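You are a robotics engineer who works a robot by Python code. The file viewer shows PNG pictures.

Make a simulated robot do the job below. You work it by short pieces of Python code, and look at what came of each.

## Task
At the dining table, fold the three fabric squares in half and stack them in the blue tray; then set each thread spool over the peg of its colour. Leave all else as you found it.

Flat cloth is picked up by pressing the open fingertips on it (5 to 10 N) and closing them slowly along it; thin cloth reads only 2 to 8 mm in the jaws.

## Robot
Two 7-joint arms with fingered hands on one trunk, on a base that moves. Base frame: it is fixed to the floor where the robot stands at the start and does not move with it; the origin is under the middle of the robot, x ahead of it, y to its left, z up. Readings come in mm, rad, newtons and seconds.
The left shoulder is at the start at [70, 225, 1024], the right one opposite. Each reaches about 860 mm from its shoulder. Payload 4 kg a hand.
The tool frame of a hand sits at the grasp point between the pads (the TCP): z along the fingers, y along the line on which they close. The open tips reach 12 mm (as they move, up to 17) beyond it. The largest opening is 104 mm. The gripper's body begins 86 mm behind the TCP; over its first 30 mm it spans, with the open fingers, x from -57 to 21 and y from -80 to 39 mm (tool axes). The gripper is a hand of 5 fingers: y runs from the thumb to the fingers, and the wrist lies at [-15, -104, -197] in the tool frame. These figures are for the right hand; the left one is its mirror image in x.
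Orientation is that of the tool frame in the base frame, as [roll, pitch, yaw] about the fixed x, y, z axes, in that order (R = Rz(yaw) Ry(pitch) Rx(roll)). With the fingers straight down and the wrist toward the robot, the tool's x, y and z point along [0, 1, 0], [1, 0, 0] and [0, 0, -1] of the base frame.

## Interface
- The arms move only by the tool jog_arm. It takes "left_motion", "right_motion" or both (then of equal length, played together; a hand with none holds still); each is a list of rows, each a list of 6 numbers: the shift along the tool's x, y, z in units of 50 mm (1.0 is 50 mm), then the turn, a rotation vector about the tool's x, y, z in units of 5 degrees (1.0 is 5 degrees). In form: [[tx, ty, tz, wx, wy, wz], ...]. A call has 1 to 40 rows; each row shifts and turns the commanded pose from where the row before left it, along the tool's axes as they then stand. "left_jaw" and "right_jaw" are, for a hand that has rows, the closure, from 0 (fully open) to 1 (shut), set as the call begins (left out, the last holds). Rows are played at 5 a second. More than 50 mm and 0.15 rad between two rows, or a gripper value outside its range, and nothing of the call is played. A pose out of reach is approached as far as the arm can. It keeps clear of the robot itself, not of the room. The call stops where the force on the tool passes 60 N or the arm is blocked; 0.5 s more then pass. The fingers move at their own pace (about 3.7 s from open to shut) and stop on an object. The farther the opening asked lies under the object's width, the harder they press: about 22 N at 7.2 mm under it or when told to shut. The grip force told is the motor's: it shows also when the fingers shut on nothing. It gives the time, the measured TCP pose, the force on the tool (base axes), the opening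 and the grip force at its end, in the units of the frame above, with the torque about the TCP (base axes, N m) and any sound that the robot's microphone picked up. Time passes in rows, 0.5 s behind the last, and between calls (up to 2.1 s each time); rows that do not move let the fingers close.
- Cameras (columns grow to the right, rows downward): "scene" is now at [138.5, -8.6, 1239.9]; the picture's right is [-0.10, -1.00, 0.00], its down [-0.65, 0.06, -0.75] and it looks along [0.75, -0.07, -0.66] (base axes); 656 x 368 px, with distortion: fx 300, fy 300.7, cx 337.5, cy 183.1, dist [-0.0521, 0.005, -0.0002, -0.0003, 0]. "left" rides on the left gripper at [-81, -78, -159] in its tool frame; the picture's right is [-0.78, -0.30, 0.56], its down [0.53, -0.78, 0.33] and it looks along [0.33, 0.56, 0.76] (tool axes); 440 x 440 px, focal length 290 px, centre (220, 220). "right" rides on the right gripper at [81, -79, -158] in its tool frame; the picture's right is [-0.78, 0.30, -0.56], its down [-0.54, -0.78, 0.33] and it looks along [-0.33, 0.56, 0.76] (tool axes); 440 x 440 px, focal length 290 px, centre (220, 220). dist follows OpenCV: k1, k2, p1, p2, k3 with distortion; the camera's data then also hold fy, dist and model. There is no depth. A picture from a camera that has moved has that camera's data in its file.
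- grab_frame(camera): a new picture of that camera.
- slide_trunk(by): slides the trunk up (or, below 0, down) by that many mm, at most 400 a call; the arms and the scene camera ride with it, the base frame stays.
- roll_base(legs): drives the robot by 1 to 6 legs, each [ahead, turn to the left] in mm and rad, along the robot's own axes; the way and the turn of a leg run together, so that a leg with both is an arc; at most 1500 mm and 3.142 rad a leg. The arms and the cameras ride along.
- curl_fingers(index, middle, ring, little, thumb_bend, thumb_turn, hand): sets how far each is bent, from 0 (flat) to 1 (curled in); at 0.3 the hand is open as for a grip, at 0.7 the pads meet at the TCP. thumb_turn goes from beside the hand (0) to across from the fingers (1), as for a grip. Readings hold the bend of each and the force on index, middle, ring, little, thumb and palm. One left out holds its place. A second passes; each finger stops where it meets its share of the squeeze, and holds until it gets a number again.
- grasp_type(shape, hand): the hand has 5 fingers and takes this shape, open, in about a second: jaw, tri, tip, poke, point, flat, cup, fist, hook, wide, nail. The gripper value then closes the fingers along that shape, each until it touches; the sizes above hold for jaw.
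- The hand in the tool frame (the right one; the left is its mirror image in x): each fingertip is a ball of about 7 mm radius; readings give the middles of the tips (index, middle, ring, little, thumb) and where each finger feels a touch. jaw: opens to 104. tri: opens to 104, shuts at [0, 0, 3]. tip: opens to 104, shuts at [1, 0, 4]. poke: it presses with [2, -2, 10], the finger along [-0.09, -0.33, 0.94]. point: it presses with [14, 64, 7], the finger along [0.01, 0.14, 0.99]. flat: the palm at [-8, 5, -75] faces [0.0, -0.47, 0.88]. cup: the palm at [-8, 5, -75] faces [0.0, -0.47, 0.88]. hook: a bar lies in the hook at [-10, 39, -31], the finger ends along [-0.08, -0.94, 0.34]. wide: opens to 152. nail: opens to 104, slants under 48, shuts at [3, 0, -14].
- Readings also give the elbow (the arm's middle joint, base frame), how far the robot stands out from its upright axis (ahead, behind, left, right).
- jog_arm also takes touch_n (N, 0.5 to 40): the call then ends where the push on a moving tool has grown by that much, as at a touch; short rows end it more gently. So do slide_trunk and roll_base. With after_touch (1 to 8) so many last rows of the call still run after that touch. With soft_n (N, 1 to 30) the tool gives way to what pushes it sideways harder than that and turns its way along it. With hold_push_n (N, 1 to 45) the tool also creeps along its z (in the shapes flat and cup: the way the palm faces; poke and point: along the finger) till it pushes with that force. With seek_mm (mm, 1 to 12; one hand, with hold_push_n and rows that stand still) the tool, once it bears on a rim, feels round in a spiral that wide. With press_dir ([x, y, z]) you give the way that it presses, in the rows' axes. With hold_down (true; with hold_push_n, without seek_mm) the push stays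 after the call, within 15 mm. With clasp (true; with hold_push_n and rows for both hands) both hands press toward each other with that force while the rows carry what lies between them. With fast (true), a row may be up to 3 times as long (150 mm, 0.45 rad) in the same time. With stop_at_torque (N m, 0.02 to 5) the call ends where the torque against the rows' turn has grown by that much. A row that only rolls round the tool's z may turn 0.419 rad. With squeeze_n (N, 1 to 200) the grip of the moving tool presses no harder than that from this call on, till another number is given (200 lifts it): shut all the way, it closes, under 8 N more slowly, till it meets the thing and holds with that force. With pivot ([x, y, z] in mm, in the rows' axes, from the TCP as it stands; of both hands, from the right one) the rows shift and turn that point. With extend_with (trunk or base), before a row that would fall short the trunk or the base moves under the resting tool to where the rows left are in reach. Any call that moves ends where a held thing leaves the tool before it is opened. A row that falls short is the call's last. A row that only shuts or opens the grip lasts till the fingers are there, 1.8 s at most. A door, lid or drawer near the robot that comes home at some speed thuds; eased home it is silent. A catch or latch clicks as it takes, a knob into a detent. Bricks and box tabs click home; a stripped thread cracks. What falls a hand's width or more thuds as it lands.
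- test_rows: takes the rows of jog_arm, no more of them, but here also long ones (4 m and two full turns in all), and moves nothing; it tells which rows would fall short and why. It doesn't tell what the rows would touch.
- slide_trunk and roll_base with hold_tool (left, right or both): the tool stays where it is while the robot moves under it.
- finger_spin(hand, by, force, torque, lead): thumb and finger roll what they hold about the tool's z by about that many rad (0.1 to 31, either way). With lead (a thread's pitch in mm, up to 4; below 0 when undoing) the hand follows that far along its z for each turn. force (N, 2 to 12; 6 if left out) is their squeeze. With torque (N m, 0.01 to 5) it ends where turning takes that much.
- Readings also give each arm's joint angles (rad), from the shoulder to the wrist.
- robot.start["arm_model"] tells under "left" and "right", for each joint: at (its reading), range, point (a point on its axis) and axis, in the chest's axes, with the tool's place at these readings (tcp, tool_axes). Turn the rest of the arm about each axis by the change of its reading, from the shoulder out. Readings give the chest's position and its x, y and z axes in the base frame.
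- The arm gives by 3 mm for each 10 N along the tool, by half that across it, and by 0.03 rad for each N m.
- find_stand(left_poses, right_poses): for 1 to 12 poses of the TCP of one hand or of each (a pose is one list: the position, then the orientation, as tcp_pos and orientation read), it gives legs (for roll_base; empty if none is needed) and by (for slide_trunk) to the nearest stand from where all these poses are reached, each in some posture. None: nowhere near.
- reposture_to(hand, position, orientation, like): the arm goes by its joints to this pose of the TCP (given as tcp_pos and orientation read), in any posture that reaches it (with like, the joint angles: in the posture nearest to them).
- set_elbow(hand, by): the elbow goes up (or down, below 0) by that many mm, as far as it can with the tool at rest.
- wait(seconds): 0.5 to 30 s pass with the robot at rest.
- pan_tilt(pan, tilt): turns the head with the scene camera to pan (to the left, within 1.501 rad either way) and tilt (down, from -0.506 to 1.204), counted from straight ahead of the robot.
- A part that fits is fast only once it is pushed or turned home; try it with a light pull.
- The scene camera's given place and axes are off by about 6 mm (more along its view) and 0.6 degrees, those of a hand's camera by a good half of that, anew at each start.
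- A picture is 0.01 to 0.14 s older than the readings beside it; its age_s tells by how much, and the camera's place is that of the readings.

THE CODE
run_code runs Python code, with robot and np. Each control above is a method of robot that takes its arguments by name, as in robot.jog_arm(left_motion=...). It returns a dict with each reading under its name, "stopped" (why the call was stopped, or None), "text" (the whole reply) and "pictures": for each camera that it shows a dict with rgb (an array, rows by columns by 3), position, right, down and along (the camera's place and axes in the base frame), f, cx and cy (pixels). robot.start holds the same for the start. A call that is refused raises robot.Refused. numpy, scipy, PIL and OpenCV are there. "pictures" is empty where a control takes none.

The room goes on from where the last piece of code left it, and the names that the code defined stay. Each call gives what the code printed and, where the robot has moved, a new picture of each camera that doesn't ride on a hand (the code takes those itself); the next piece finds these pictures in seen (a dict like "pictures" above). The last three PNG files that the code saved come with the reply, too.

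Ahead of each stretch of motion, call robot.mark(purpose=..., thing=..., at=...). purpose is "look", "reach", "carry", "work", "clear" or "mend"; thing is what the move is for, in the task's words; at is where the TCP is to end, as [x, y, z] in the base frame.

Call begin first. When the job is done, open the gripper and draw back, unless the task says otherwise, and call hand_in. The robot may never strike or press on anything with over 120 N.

Request:
begin()

```text
The code runs in /workdir/runs/start0.
time: 0.0
left_tcp_pos: [437.6, 214.4, 979.8]
left_orientation: [3.14, 0.0, 1.571]
left_wrist_force: [0.0, 0.0, 0.0]
left_wrist_torque: [0.0, 0.0, 0.0]
left_gripper_width: 103.7
left_gripper_force: 0.0
left_shape: jaw
left_bend: [0.3, 0.3, 0.3, 0.3, 0.3, 0.97]
left_finger forces: [0.0, 0.0, 0.1, 0.1, 0.0, 0.0]
left_fingertips: [[-6.6, 57.9, 2.7], [10.9, 59.0, 3.2], [27.9, 59.2, 0.7], [42.5, 56.3, -19.6], [-0.4, -59.0, 1.4]]
left_joint angles: [1.326, 0.874, -0.66, 2.281, 1.241, -2.011, 1.079]
left_elbow: [289.0, 470.0, 986.0]
right_tcp_pos: [559.2, -243.5, 980.6]
right_orientation: [-3.142, 0.0, 1.572]
right_wrist_force: [0.0, 0.0, 0.0]
right_wrist_torque: [0.0, 0.0, 0.0]
right_gripper_width: 103.7
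right_gripper_force: 0.0
right_shape: jaw
right_bend: [0.3, 0.3, 0.3, 0.3, 0.3, 0.97]
right_finger forces: [0.1, 0.0, 0.0, 0.1, 0.0, 0.1]
right_fingertips: [[6.1, 58.6, 3.1], [-11.5, 59.5, 3.7], [-27.3, 58.6, -0.4], [-43.3, 56.8, -18.5], [0.7, -59.4, 1.7]]
right_joint angles: [1.223, 0.681, -0.55, 1.859, 0.911, -1.946, 0.653]
right_elbow: [323.0, -425.0, 951.0]
trunk travel left (down, up): [-519.0, 421.0]
robot x, y, heading: [-0.3, 1.2, -0.001]
stands out: [640.0, 270.0, 550.0, 500.0]
chest position: [0.2, 0.0, 1024.0]
chest axes: [[1.0, 0.0, -0.0002], [0.0, 1.0, 0.0], [0.0002, 0.0, 1.0]]
head pan, tilt: [-0.098, 0.717]
at 0 s; pictures: scene
```

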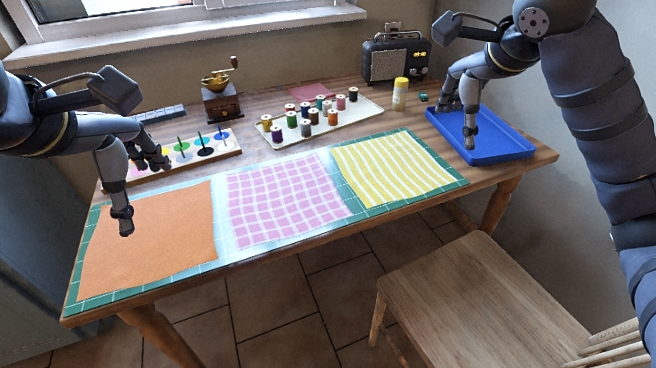

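```python
import numpy as np, cv2, json
from PIL import Image
print(robot.start.keys())
print(robot.start['arm_model'])
P={}
for c in ['scene','left','right']:
    r=robot.grab_frame(camera=c)
    p=r['pictures'][c]; P[c]=p
    print(c,{k:v for k,v in p.items() if k!='rgb'})
    im=Image.fromarray(p['rgb']); im.resize((im.width*(3 if c=='scene' else 2),im.height*(3 if c=='scene' else 2)),Image.LANCZOS).save(f'{c}0.png')
```

```text
dict_keys(['stopped', 'text', 'time', 'left_tcp_pos', 'left_orientation', 'left_wrist_force', 'left_wrist_torque', 'left_gripper_width', 'left_gripper_force', 'left_shape', 'left_bend', 'left_finger forces', 'left_fingertips', 'left_joint angles', 'left_elbow', 'right_tcp_pos', 'right_orientation', 'right_wrist_force', 'right_wrist_torque', 'right_gripper_width', 'right_gripper_force', 'right_shape', 'right_bend', 'right_finger forces', 'right_fingertips', 'right_joint angles', 'right_elbow', 'trunk travel left (down, up)', 'robot x, y, heading', 'stands out', 'chest position', 'chest axes', 'head pan, tilt', 'pictures', 'arm_model'])
{'left': {'at': [1.32662, 0.87371, -0.65956, 2.28062, 1.24006, -2.01027, 1.07896], 'range': [[-1.15192, 2.96706], [-0.40143, 2.56563], [-2.56563, 2.56563], [0.03491, 2.51327], [-2.86234, 2.86234], [-2.00713, 2.00713], [-3.00197, 3.00197]], 'point': [[69.8, 155.0, 0.1], [69.8, 225.0, 0.1], [131.5, 300.9, -15.3], [288.4, 470.1, -38.0], [314.6, 397.4, 27.3], [332.4, 229.2, 153.1], [365.6, 229.3, 109.2]], 'axis': [[0.0, -1.0, 0.0], [0.2415, 0.0, 0.9704], [-0.623, -0.7667, 0.1551], [0.4399, -0.5074, -0.741], [-0.0845, 0.7981, -0.5966], [-0.7028, -0.4722, -0.5321], [-0.6034, -0.0007, 0.7975]], 'slides': [False, False, False, False, False, False, False], 'tcp': [437.3, 214.4, -44.0], 'tool_axes': [[-0.0003, 1.0, 0.0007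], [1.0, 0.0003, 0.0019], [0.0019, 0.0007, -1.0]]}, 'right': {'at': [1.2233, 0.68103, -0.54891, 1.85825, 0.91106, -1.94552, 0.65328], 'range': [[-1.15192, 2.96706], [-0.40143, 2.56563], [-2.56563, 2.56563], [0.03491, 2.51327], [-2.86234, 2.86234], [-2.00713, 2.00713], [-3.00197, 3.00197]], 'point': [[69.8, -155.0, 0.1], [69.8, -225.0, 0.1], [142.1, -287.3, -26.1], [322.9, -424.7, -73.4], [376.8, -378.2, -1.4], [454.2, -258.6, 153.9], [487.4, -258.6, 110.0]], 'axis': [[0.0, -1.0, 0.0], [-0.3404, 0.0, -0.9403], [0.7305, -0.6296, -0.2644], [-0.3275, -0.6628, 0.6734], [0.3676, 0.5672, 0.737], [0.487, -0.7925, 0.367], [0.6028, 0.0009, -0.7979]], 'slides': [False, False, False, False, False, False, False], 'tcp': [558.9, -243.5, -43.2], 'tool_axes': [[-0.0026, 1.0, -0.0008], [1.0, 0.0026, 0.0012], [0.0012, -0.0008, -1.0]]}}
scene {'position': array([ 138.5,   -8.6, 1239.9]), 'right': array([-0.097 , -0.9953,  0.    ]), 'down': array([-0.6538,  0.0637, -0.7539]), 'along': array([ 0.7504, -0.0731, -0.6569]), 'f': 300.0, 'cx': 337.5, 'cy': 183.1, 'fy': 300.7, 'dist': array([-0.0521,  0.005 , -0.0002, -0.0003,  0.    ]), 'model': 'radial', 'age_s': 0.106}
left {'position': array([ 359.2,  133.3, 1138.3]), 'right': array([-0.2955, -0.7757, -0.5578]), 'down': array([-0.7764,  0.5352, -0.3329]), 'along': array([ 0.5567,  0.3346, -0.7603]), 'f': 289.5, 'cx': 220.0, 'cy': 220.0, 'age_s': 0.122}
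right {'position': array([ 480.9, -161.4, 1138.9]), 'right': array([ 0.2976, -0.7749,  0.5578]), 'down': array([-0.7754, -0.537 , -0.3322]), 'along': array([ 0.5569, -0.3336, -0.7606]), 'f': 289.5, 'cx': 220.0, 'cy': 220.0, 'age_s': 0.114}
at 0 s; pictures: scene0.png, left0.png, right0.png
```

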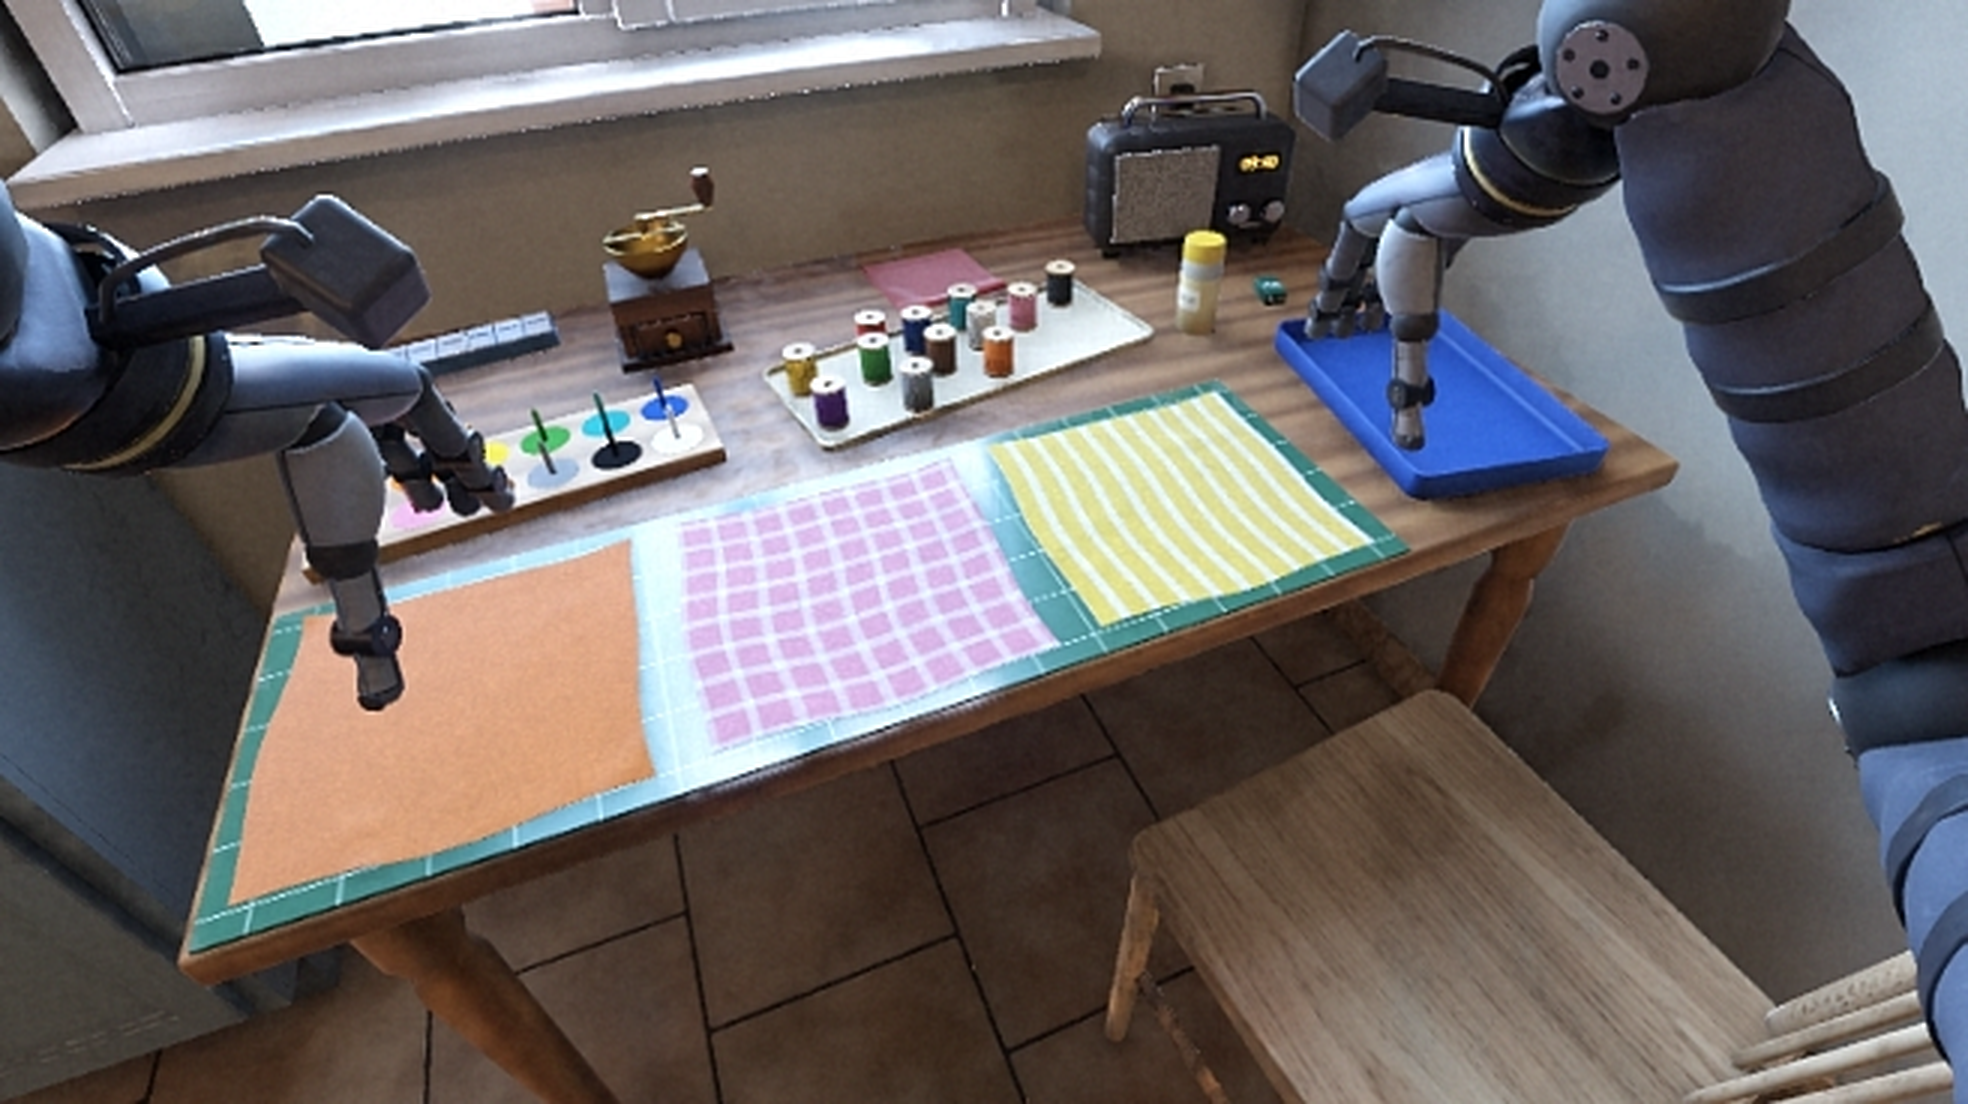

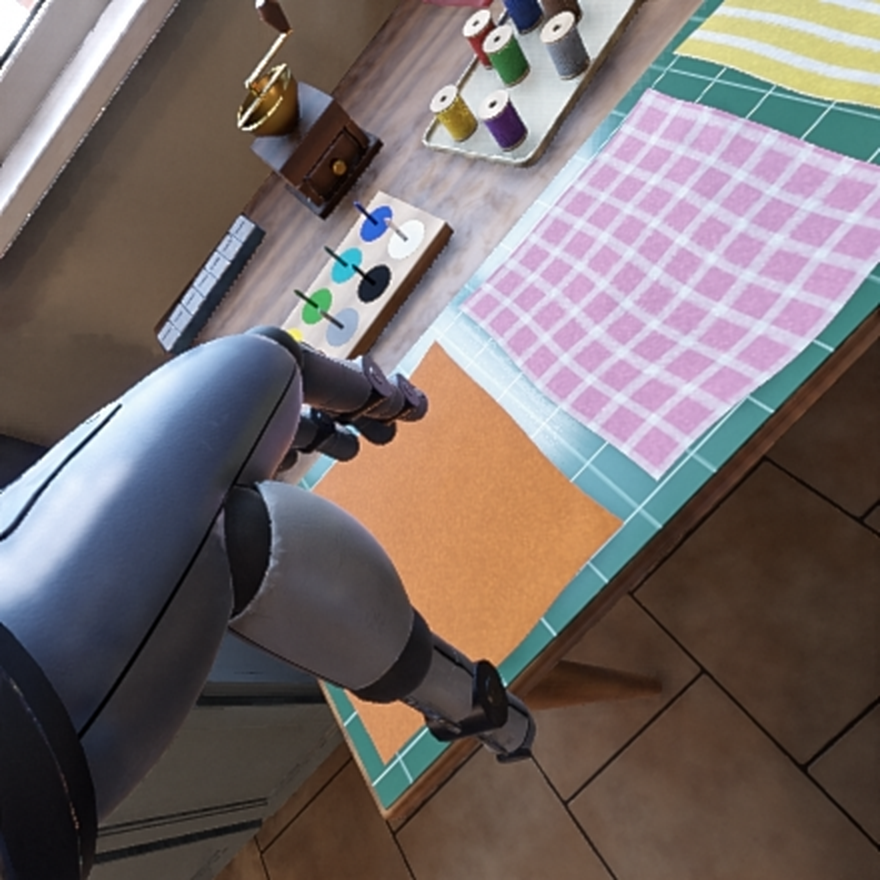

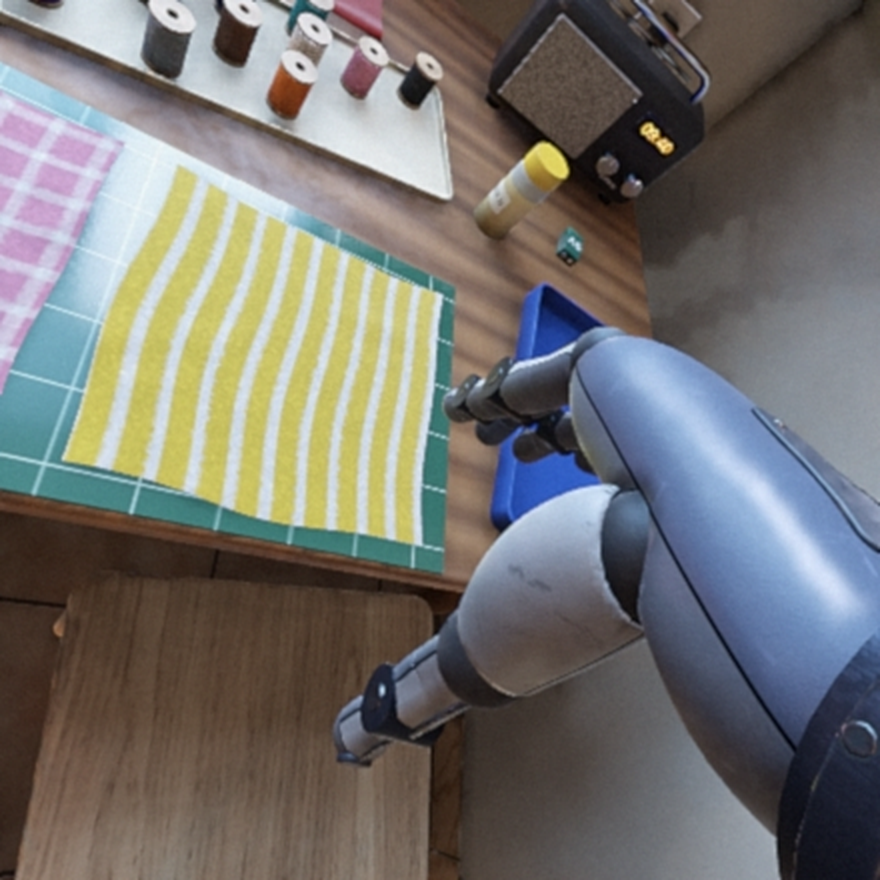

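```python
from scipy.spatial.transform import Rotation as Rot
def Kd(p):
    K=np.array([[p['f'],0,p['cx']],[0,p.get('fy',p['f']),p['cy']],[0,0,1.]])
    return K,np.array(p.get('dist',np.zeros(5)),float)
def Rc(p):
    M=np.array([p['right'],p['down'],p['along']],float).T
    U,S,Vt=np.linalg.svd(M); return U@Vt
def ray(p,u,v):
    K,d=Kd(p)
    n=cv2.undistortPoints(np.array([[[u,v]]],float),K,d)[0,0]
    r=Rc(p)@np.array([n[0],n[1],1.]); return np.array(p['position'],float),r/np.linalg.norm(r)
def proj(p,X):
    X=np.atleast_2d(np.array(X,float)); K,d=Kd(p)
    c=(X-p['position'])@Rc(p)
    x=c[:,0]/c[:,2]; y=c[:,1]/c[:,2]; r2=x*x+y*y
    k=1+d[0]*r2+d[1]*r2**2+d[4]*r2**3
    xd=x*k+2*d[2]*x*y+d[3]*(r2+2*x*x); yd=y*k+d[2]*(r2+2*y*y)+2*d[3]*x*y
    o=np.stack([K[0,0]*xd+K[0,2],K[1,1]*yd+K[1,2]],1)
    o[(c[:,2]<=1)|(r2>5)]=-1e4
    return o
def onz(p,u,v,z):
    o,r=ray(p,u,v); return o+r*(z-o[2])/r[2]
def tri(obs):
    A=np.zeros((3,3));b=np.zeros(3);rs=[]
    for p,u,v in obs:
        o,r=ray(p,u,v); M=np.eye(3)-np.outer(r,r);A+=M;b+=M@o;rs.append((o,M))
    X=np.linalg.solve(A,b); return X,[round(float(np.linalg.norm(M@(X-o))),1) for o,M in rs]
def up(u,v,s): return ((u+.5)/s-.5,(v+.5)/s-.5)
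np.set_printoptions(precision=1,suppress=True,linewidth=160)
S,L,R_=P['scene'],P['left'],P['right']
pts={'or_FR':[(S,*up(631,539,3)),(L,*up(437,342,2))],
'or_NR':[(S,*up(655,774,3)),(L,*up(623,521,2))],
'or_NL':[(S,*up(229,905,3)),(L,*up(386,765,2))],
'pk_FL':[(S,*up(680,523,3)),(L,*up(463,309,2))],
'pk_NL':[(S,*up(713,752,3)),(L,*up(657,478,2))],
'pk_FR':[(S,*up(953,459,3)),(L,*up(650,89,2)),(R_,*up(124,143,2))],
'ye_FL':[(S,*up(991,445,3)),(L,*up(675,52,2)),(R_,*up(178,166,2))],
'ye_NL':[(S,*up(1100,626,3)),(R_,*up(64,459,2))],
'ye_NR':[(S,*up(1374,543,3)),(R_,*up(422,545,2))],
'ye_FR':[(S,*up(1216,390,3)),(R_,*up(442,294,2))],
'mat_NR':[(S,*up(1410,549,3)),(R_,*up(443,572,2))],
'sp_purple':[(S,*up(828,384,3)),(L,*up(496,104,2))],
'sp_yellow':[(S,*up(798,351,3)),(L,*up(444,99,2))],
'sp_grey':[(S,*up(916,364,3)),(L,*up(560,27,2)),(R_,*up(173,13,2))],
'sp_orange':[(S,*up(997,334,3)),(R_,*up(298,67,2))],
'sp_black':[(S,*up(1060,267,3)),(R_,*up(429,67,2))],
'disc_white':[(S,*up(677,437,3)),(L,*up(406,238,2))],
'disc_blue':[(S,*up(664,408,3)),(L,*up(376,223,2))],
}
for k,o in pts.items(): print(k,*tri(o))
```

```text
or_FR [777.3 278.5 719. ] [5.3, 5.3]
or_NR [504.7 196.8 741.7] [3.6, 3.6]
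or_NL [423.4 428.9 756.7] [5.1, 5.1]
pk_FL [793.8 238.  719.2] [6.4, 6.4]
pk_NL [521.8 162.2 737.7] [4.0, 4.0]
pk_FR [820.2  -9.1 757.8] [10.0, 6.6, 3.9]
ye_FL [836.1 -43.8 758.2] [12.0, 8.2, 4.9]
ye_NL [ 590.3 -113.7  767.7] [2.7, 2.7]
ye_NR [ 660.6 -348.2  766.1] [6.3, 6.3]
ye_FR [ 854.2 -265.3  800.7] [5.3, 5.3]
mat_NR [ 650.9 -374.5  765.2] [6.9, 6.9]
sp_purple [950.5 102.2 766.2] [2.1, 2.1]
sp_yellow [1050.4  142.8  752.7] [1.4, 1.4]
sp_grey [912.3  18.4 804.4] [8.6, 5.9, 3.0]
sp_orange [927.9 -69.2 827.6] [0.6, 0.6]
sp_black [1041.1 -146.2  842.2] [0.4, 0.4]
disc_white [953.4 268.1 711.6] [2.1, 2.1]
disc_blue [1049.4  305.   690.6] [1.1, 1.1]
at 0 s; pictures: none, as the robot has not moved
```

```python
def grab(c,n=4):
    ims=[];
    for i in range(n):
        p=robot.grab_frame(camera=c)['pictures'][c]; ims.append(p['rgb'].astype(float))
    p=dict(p); p['rgb']=np.clip(np.mean(ims,0),0,255).astype(np.uint8); p['cam']=c
    return p
from PIL import ImageDraw
def zoom(p,box,s,name,marks=None,grid=10):
    u0,v0,u1,v1=box
    im=Image.fromarray(p['rgb'][v0:v1,u0:u1]).resize(((u1-u0)*s,(v1-v0)*s),Image.BICUBIC)
    d=ImageDraw.Draw(im)
    if grid:
        for u in range((u0//grid+1)*grid,u1,grid):
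            x=(u-u0+.5)*s; d.line([(x,0),(x,6)],fill=(255,255,0)); 
            if u%(2*grid)==0: d.text((x-8,7),str(u),fill=(255,255,0))
        for v in range((v0//grid+1)*grid,v1,grid):
            y=(v-v0+.5)*s; d.line([(0,y),(6,y)],fill=(255,255,0)); 
            if v%(2*grid)==0: d.text((8,y-5),str(v),fill=(255,255,0))
    if marks is not None:
        for m in marks:
            x=(m[0]-u0+.5)*s;y=(m[1]-v0+.5)*s
            d.line([(x-4,y),(x+4,y)],fill=(255,0,0));d.line([(x,y-4),(x,y+4)],fill=(255,0,0))
    if name: im.save(name)
    return im
S0=grab('scene',8);L0=grab('left',8);R0=grab('right',8)
print(np.abs(S0['rgb'].astype(float)-S['rgb']).mean())
zoom(S0,(50,100,300,330),6,'a.png');zoom(S0,(220,60,570,260),5,'b.png')
```

```text
1.4674990058324495
at 0 s; pictures: a.png, b.png
```

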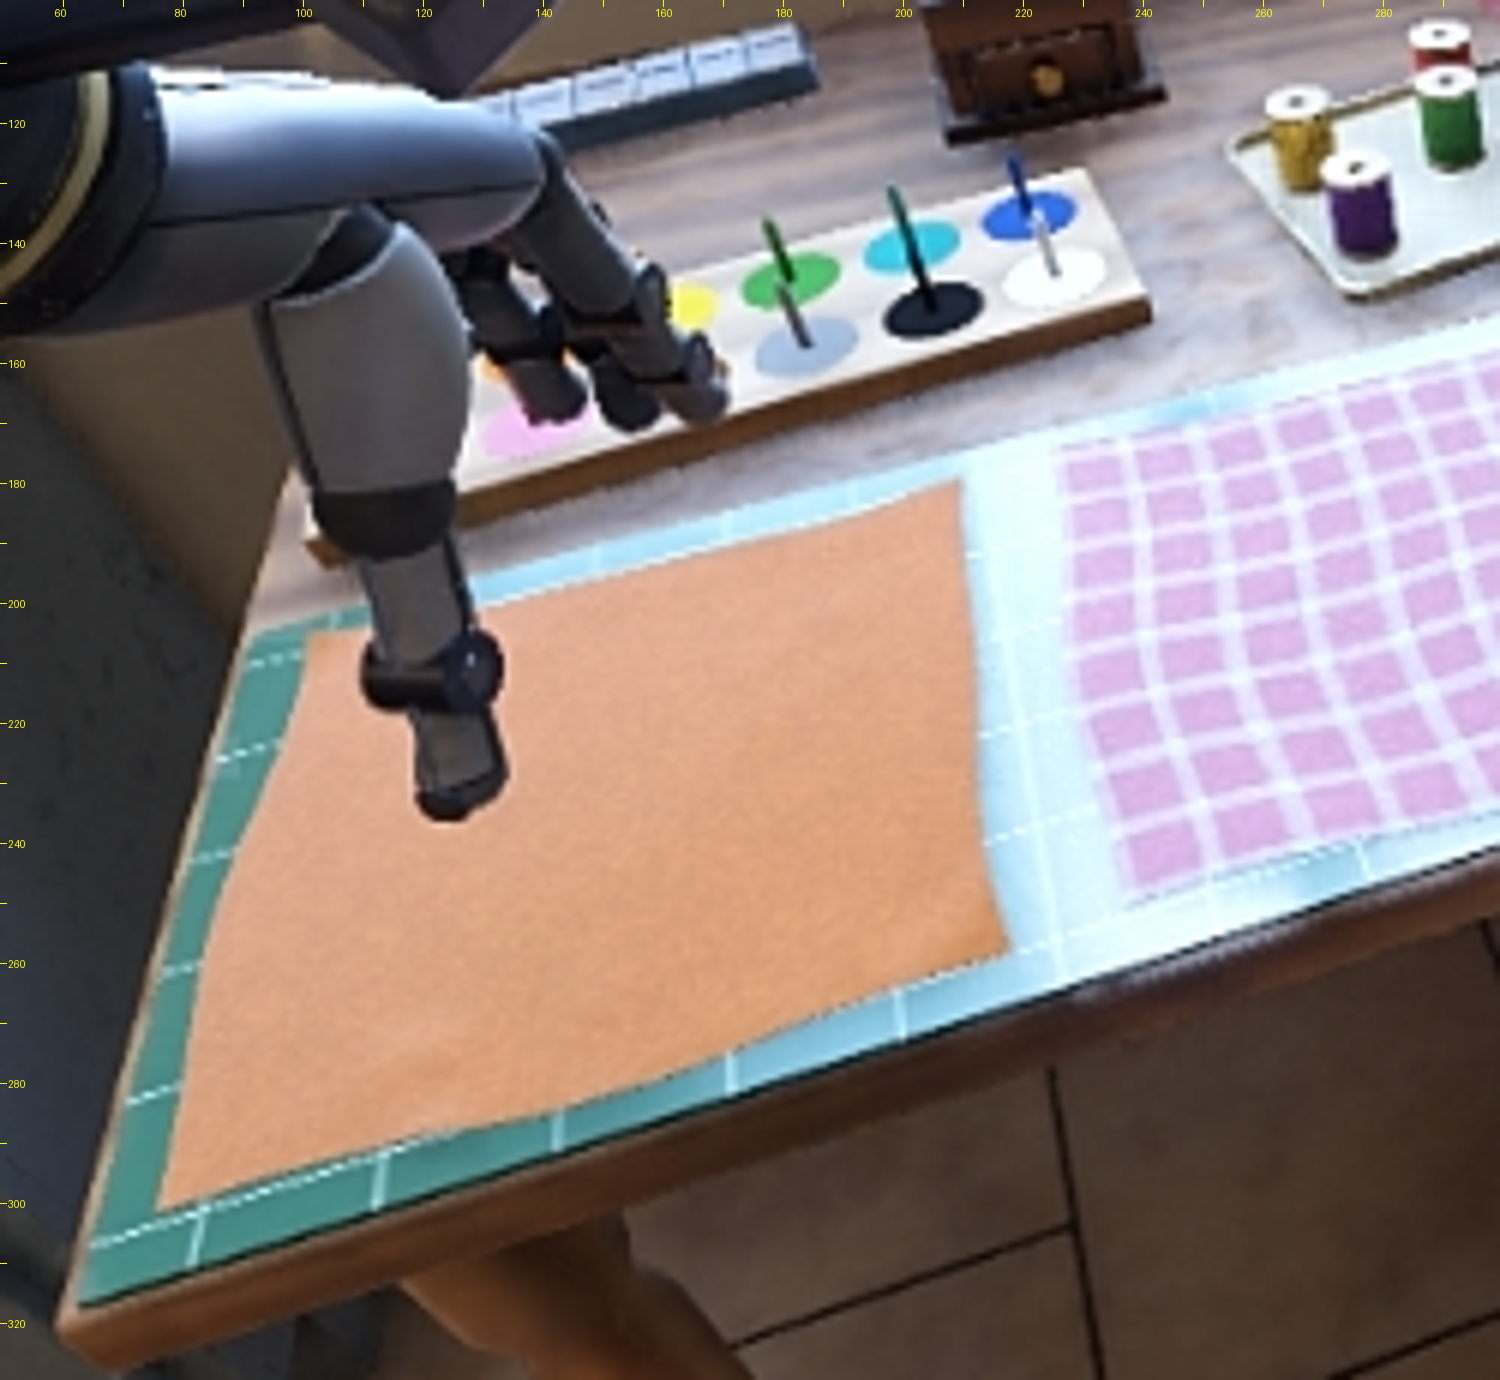

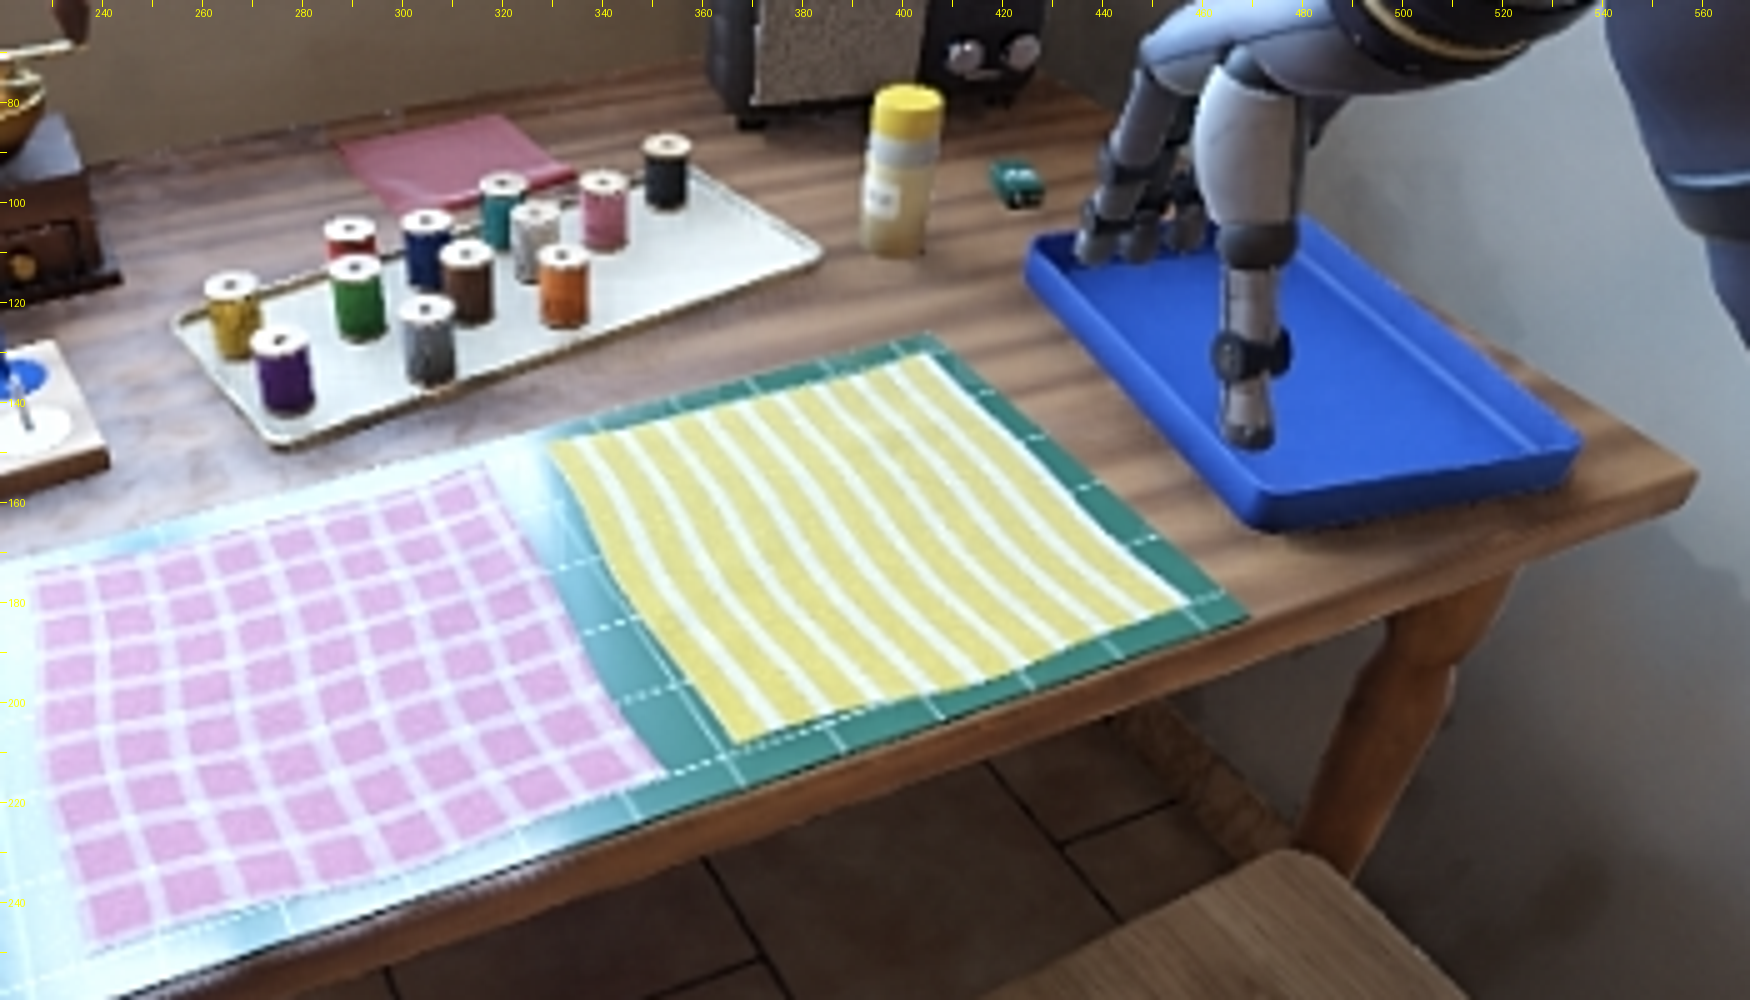

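```python
zoom(L0,(130,0,440,420),4,'a.png');zoom(R0,(0,0,340,310),4,'b.png')
```

```text
at 0 s; pictures: a.png, b.png
```

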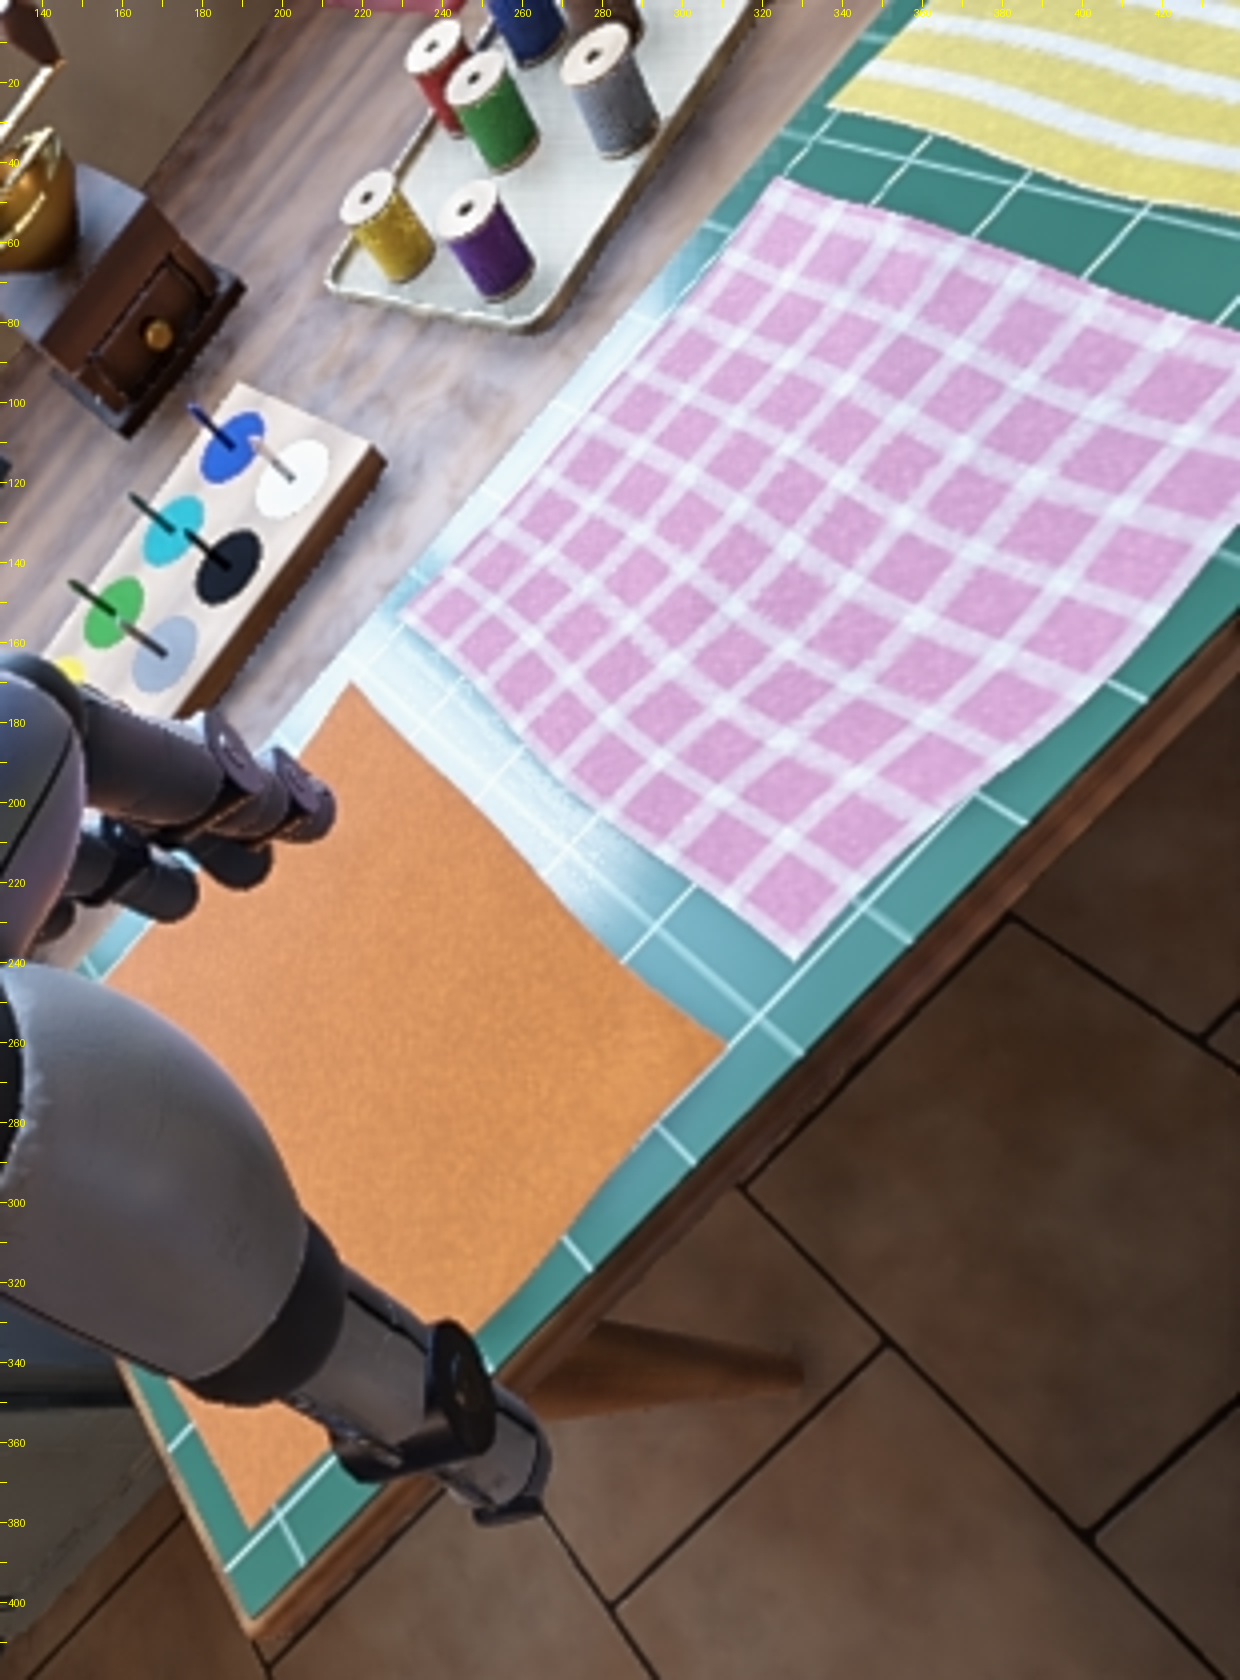

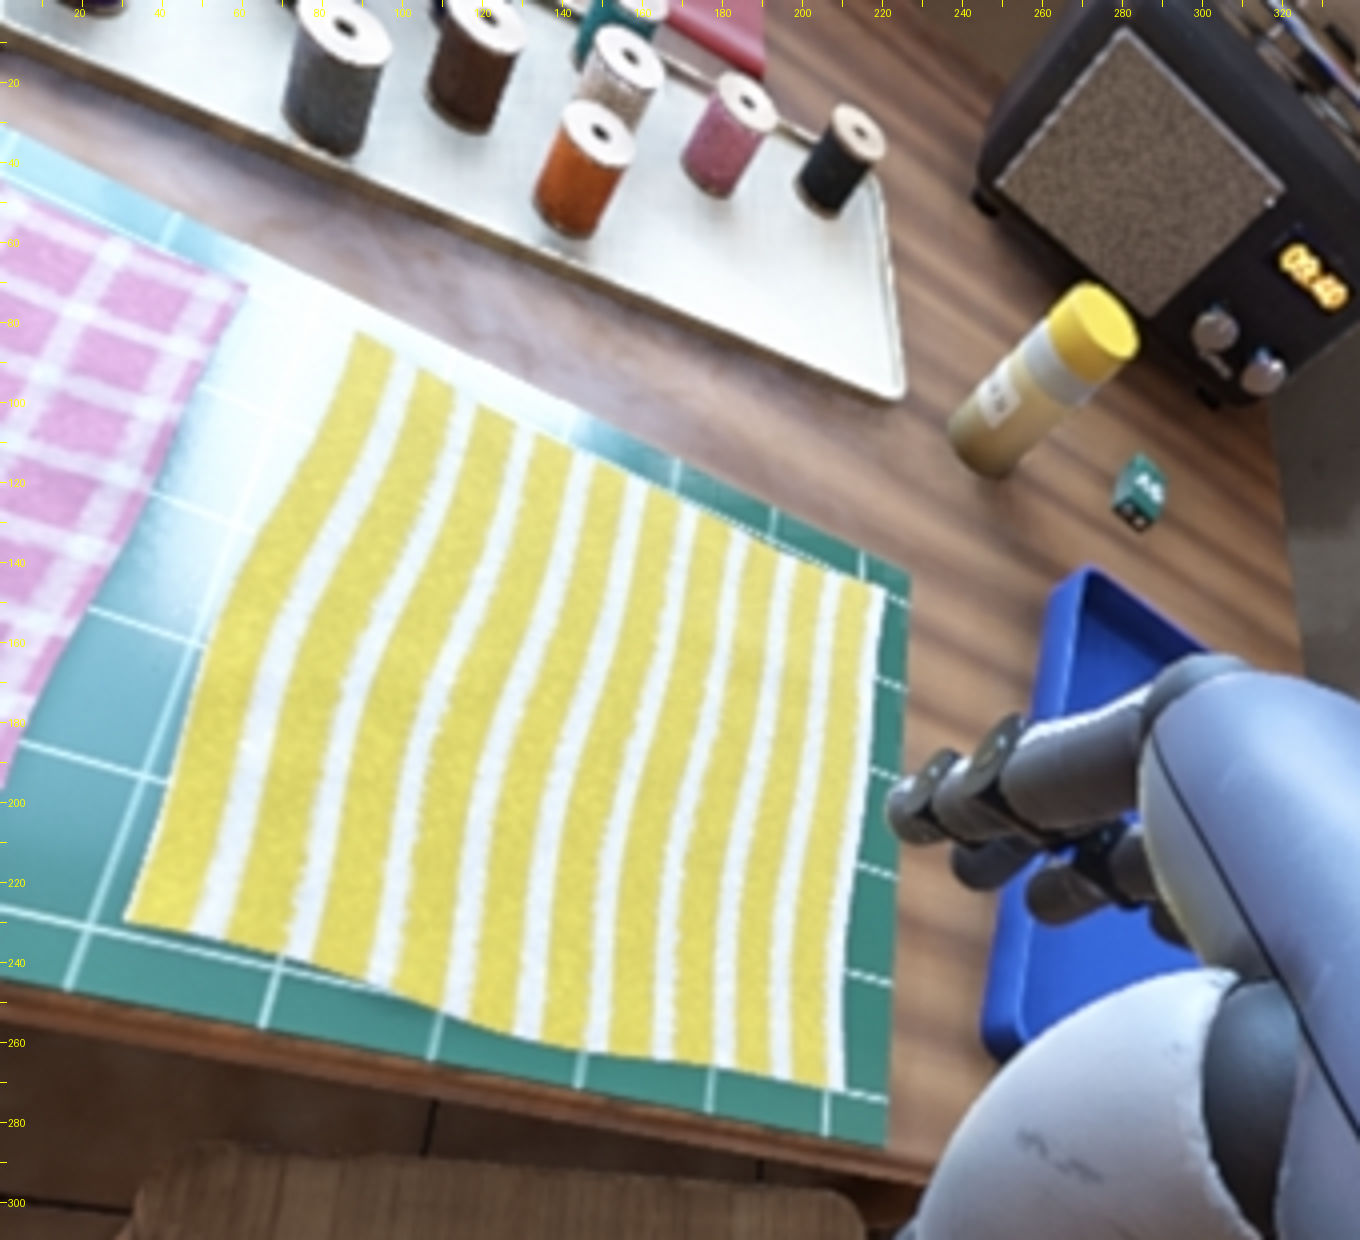

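```python
from scipy.optimize import least_squares
def uz(box0,s,d): return {k:(box0[0]+(v[0]+.5)/s-.5,box0[1]+(v[1]+.5)/s-.5) for k,v in d.items()}
oS={**uz((50,100),6,dict(or_FR=(961,478),or_NR=(1011,950),or_NL=(158,1211),mat_NL=(78,1306),pk_FL=(1056,446),pk_NL=(1127,908),
 disc_blue=(1029,215),disc_white=(1054,275),disc_black=(933,310),disc_cyan=(912,247),disc_green=(791,280),disc_grey=(806,347),disc_bFR=(1086,169),disc_bNR=(1149,296),
 sp_yellow=(1296,102),sp_purple=(1356,168),sp_red=(1440,34),sp_green=(1446,81))),
 **uz((220,60),5,dict(pk_FR=(482,462),ye_FL=(548,442),ye_NL=(735,743),ye_NR=(1190,602),ye_FR=(925,352),mat_NR=(1251,617),mat_FR=(930,333),
 sp_grey=(425,309),sp_orange=(562,257),sp_black=(667,145),sp_pink=(603,182),sp_white=(534,213)))}
oL=uz((130,0),4,dict(or_FR=(352,680),or_NR=(728,1046),or_NL=(251,1529),mat_NL=(251,1618),pk_FL=(400,618),pk_NL=(795,961),pk_FR=(779,176),ye_FL=(827,105),
 disc_blue=(232,447),disc_white=(292,479),disc_black=(228,567),disc_cyan=(173,531),disc_green=(113,612),disc_grey=(164,654),disc_bFR=(239,381),disc_bNR=(373,443),
 sp_yellow=(366,197),sp_purple=(466,209),sp_red=(431,47),sp_green=(474,78),sp_grey=(593,55)))
oR=uz((0,0),4,dict(pk_FR=(249,287),ye_FL=(357,329),ye_NL=(124,920),ye_NR=(845,1089),ye_FR=(886,589),mat_NR=(886,1147),mat_FR=(911,575),
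 sp_grey=(345,27),sp_orange=(600,132),sp_black=(860,132),sp_pink=(748,102),sp_white=(630,58)))
CAL={'scene':np.zeros(6),'left':np.zeros(6),'right':np.zeros(6)}
def cor(p,c=None):
    if c is None: c=CAL[p['cam']]
    q=dict(p); M=Rc(p); q['position']=np.array(p['position'])+M@c[:3]
    M2=M@Rot.from_rotvec(np.radians(c[3:])).as_matrix()
    q['right'],q['down'],q['along']=M2.T; return q
def grp(k): return {'or':'m','pk':'m','ye':'m','mat':'m','disc':'d','sp':'s'}[k.split('_')[0]]
names=sorted(oS)
views=[(S0,oS),(L0,oL),(R0,oR)]
sig={'scene':np.array([4,4,7,.6,.6,.6]),'left':np.array([2.5,2.5,4,.35,.35,.35]),'right':np.array([2.5,2.5,4,.35,.35,.35])}
def unpack(x):
    C={c:x[6*i:6*i+6] for i,c in enumerate(['scene','left','right'])}
    Z=dict(m=x[18],d=x[19],s=x[20]); X={k:np.array([x[21+2*i],x[22+2*i],Z[grp(k)]+(1 if k[:2] in('or','pk','ye') else 0)]) for i,k in enumerate(names)}
    return C,Z,X
def res(x):
    C,Z,X=unpack(x); r=[]
    for p,o in views:
        q=cor(p,C[p['cam']]); ks=list(o)
        r+=list(((proj(q,[X[k] for k in ks])-np.array([o[k] for k in ks]))/.4).ravel())
    for c in C: r+=list(C[c]/sig[c])
    return np.array(r)
x0=np.r_[np.zeros(18),750,765,790,np.ravel([onz(S0,*oS[k],750)[:2] for k in names])]
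f=least_squares(res,x0,loss='soft_l1');C,Z,X=unpack(f.x)
cov=np.linalg.inv(f.jac.T@f.jac)
np.set_printoptions(precision=2)
print(C,Z,np.sqrt(np.diag(cov))[:21],np.sqrt(np.mean(f.fun**2)))
for k in names: print(k,X[k])
CAL.update(C)
def ortho(p,z,x0,x1,y0,y1,s=1.,name=None,grid=50,T=None,marks=None):
    # picture: up=+x, left=+y ; T maps plane coords to base coords
    xs=np.arange(x1,x0,-1/s);ys=np.arange(y1,y0,-1/s)
    XX,YY=np.meshgrid(xs,ys,indexing='ij')
    W=np.stack([XX.ravel(),YY.ravel(),np.full(XX.size,z)],1)
    if T is not None: W=T(W)
    uv=proj(cor(p),W).astype(np.float32)
    a=cv2.remap(p['rgb'],uv[:,0].reshape(XX.shape),uv[:,1].reshape(XX.shape),cv2.INTER_CUBIC)
    im=Image.fromarray(a);d=ImageDraw.Draw(im)
    if grid:
        for x in np.arange(np.ceil(x0/grid)*grid,x1,grid):
            d.text((2,(x1-x)*s-5),str(int(x)),fill=(255,0,0))
            for y in np.arange(np.ceil(y0/grid)*grid,y1,grid):
                u,v=(y1-y)*s,(x1-x)*s; d.line([(u-2,v),(u+2,v)],fill=(255,0,0));d.line([(u,v-2),(u,v+2)],fill=(255,0,0))
        for y in np.arange(np.ceil(y0/grid)*grid,y1,grid): d.text(((y1-y)*s-8,2),str(int(y)),fill=(255,0,0))
    if marks is not None:
        for m in marks:
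            u,v=(y1-m[1])*s,(x1-m[0])*s; d.ellipse([u-3,v-3,u+3,v+3],outline=(0,255,255))
    if name: im.save(name)
    return im
ortho(S0,Z['m'],300,1400,-750,600,1.2,'a.png')
```

```text
{'scene': array([ 0.73,  1.96,  3.39, -0.08, -0.79,  0.23]), 'left': array([-0.15,  0.15, -1.67, -0.03,  0.51, -0.2 ]), 'right': array([ 0.13, -0.73,  0.07, -0.05,  0.25,  0.17])} {'m': np.float64(754.747895304759), 'd': np.float64(767.3837226150209), 's': np.float64(798.8381820242209)} [2.65 2.65 4.02 0.22 0.27 0.22 2.2  2.17 2.86 0.23 0.37 0.25 2.31 2.24 3.2  0.28 0.36 0.27 6.25 7.37 5.91] 0.5055891322807331
disc_bFR [966.85 252.08 767.38]
disc_bNR [846.15 201.37 767.38]
disc_black [844.98 299.69 767.38]
disc_blue [923.56 271.78 767.38]
disc_cyan [900.68 323.49 767.38]
disc_green [879.57 375.69 767.38]
disc_grey [823.   351.89 767.38]
disc_white [867.07 248.06 767.38]
mat_FR [ 933.47 -287.61  754.75]
mat_NL [394.34 441.03 754.75]
mat_NR [ 657.03 -374.94  754.75]
or_FR [735.81 265.17 755.75]
or_NL [421.19 431.56 755.75]
or_NR [493.98 194.16 755.75]
pk_FL [750.64 230.35 755.75]
pk_FR [823.28  -6.69 755.75]
pk_NL [508.2  160.7  755.75]
sp_black [1130.53 -147.12  798.84]
sp_green [976.25  64.83 798.84]
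sp_grey [920.    22.02 798.84]
sp_orange [977.02 -62.42 798.84]
sp_pink [1076.57  -97.58  798.84]
sp_purple [895.14 104.64 798.84]
sp_red [1028.53   70.1   798.84]
sp_white [1035.48  -49.35  798.84]
sp_yellow [963.37 139.14 798.84]
ye_FL [839.32 -40.22 755.75]
ye_FR [ 912.06 -278.39  755.75]
ye_NL [ 596.48 -109.81  755.75]
ye_NR [ 669.18 -348.62  755.75]
at 0 s; pictures: a.png
```

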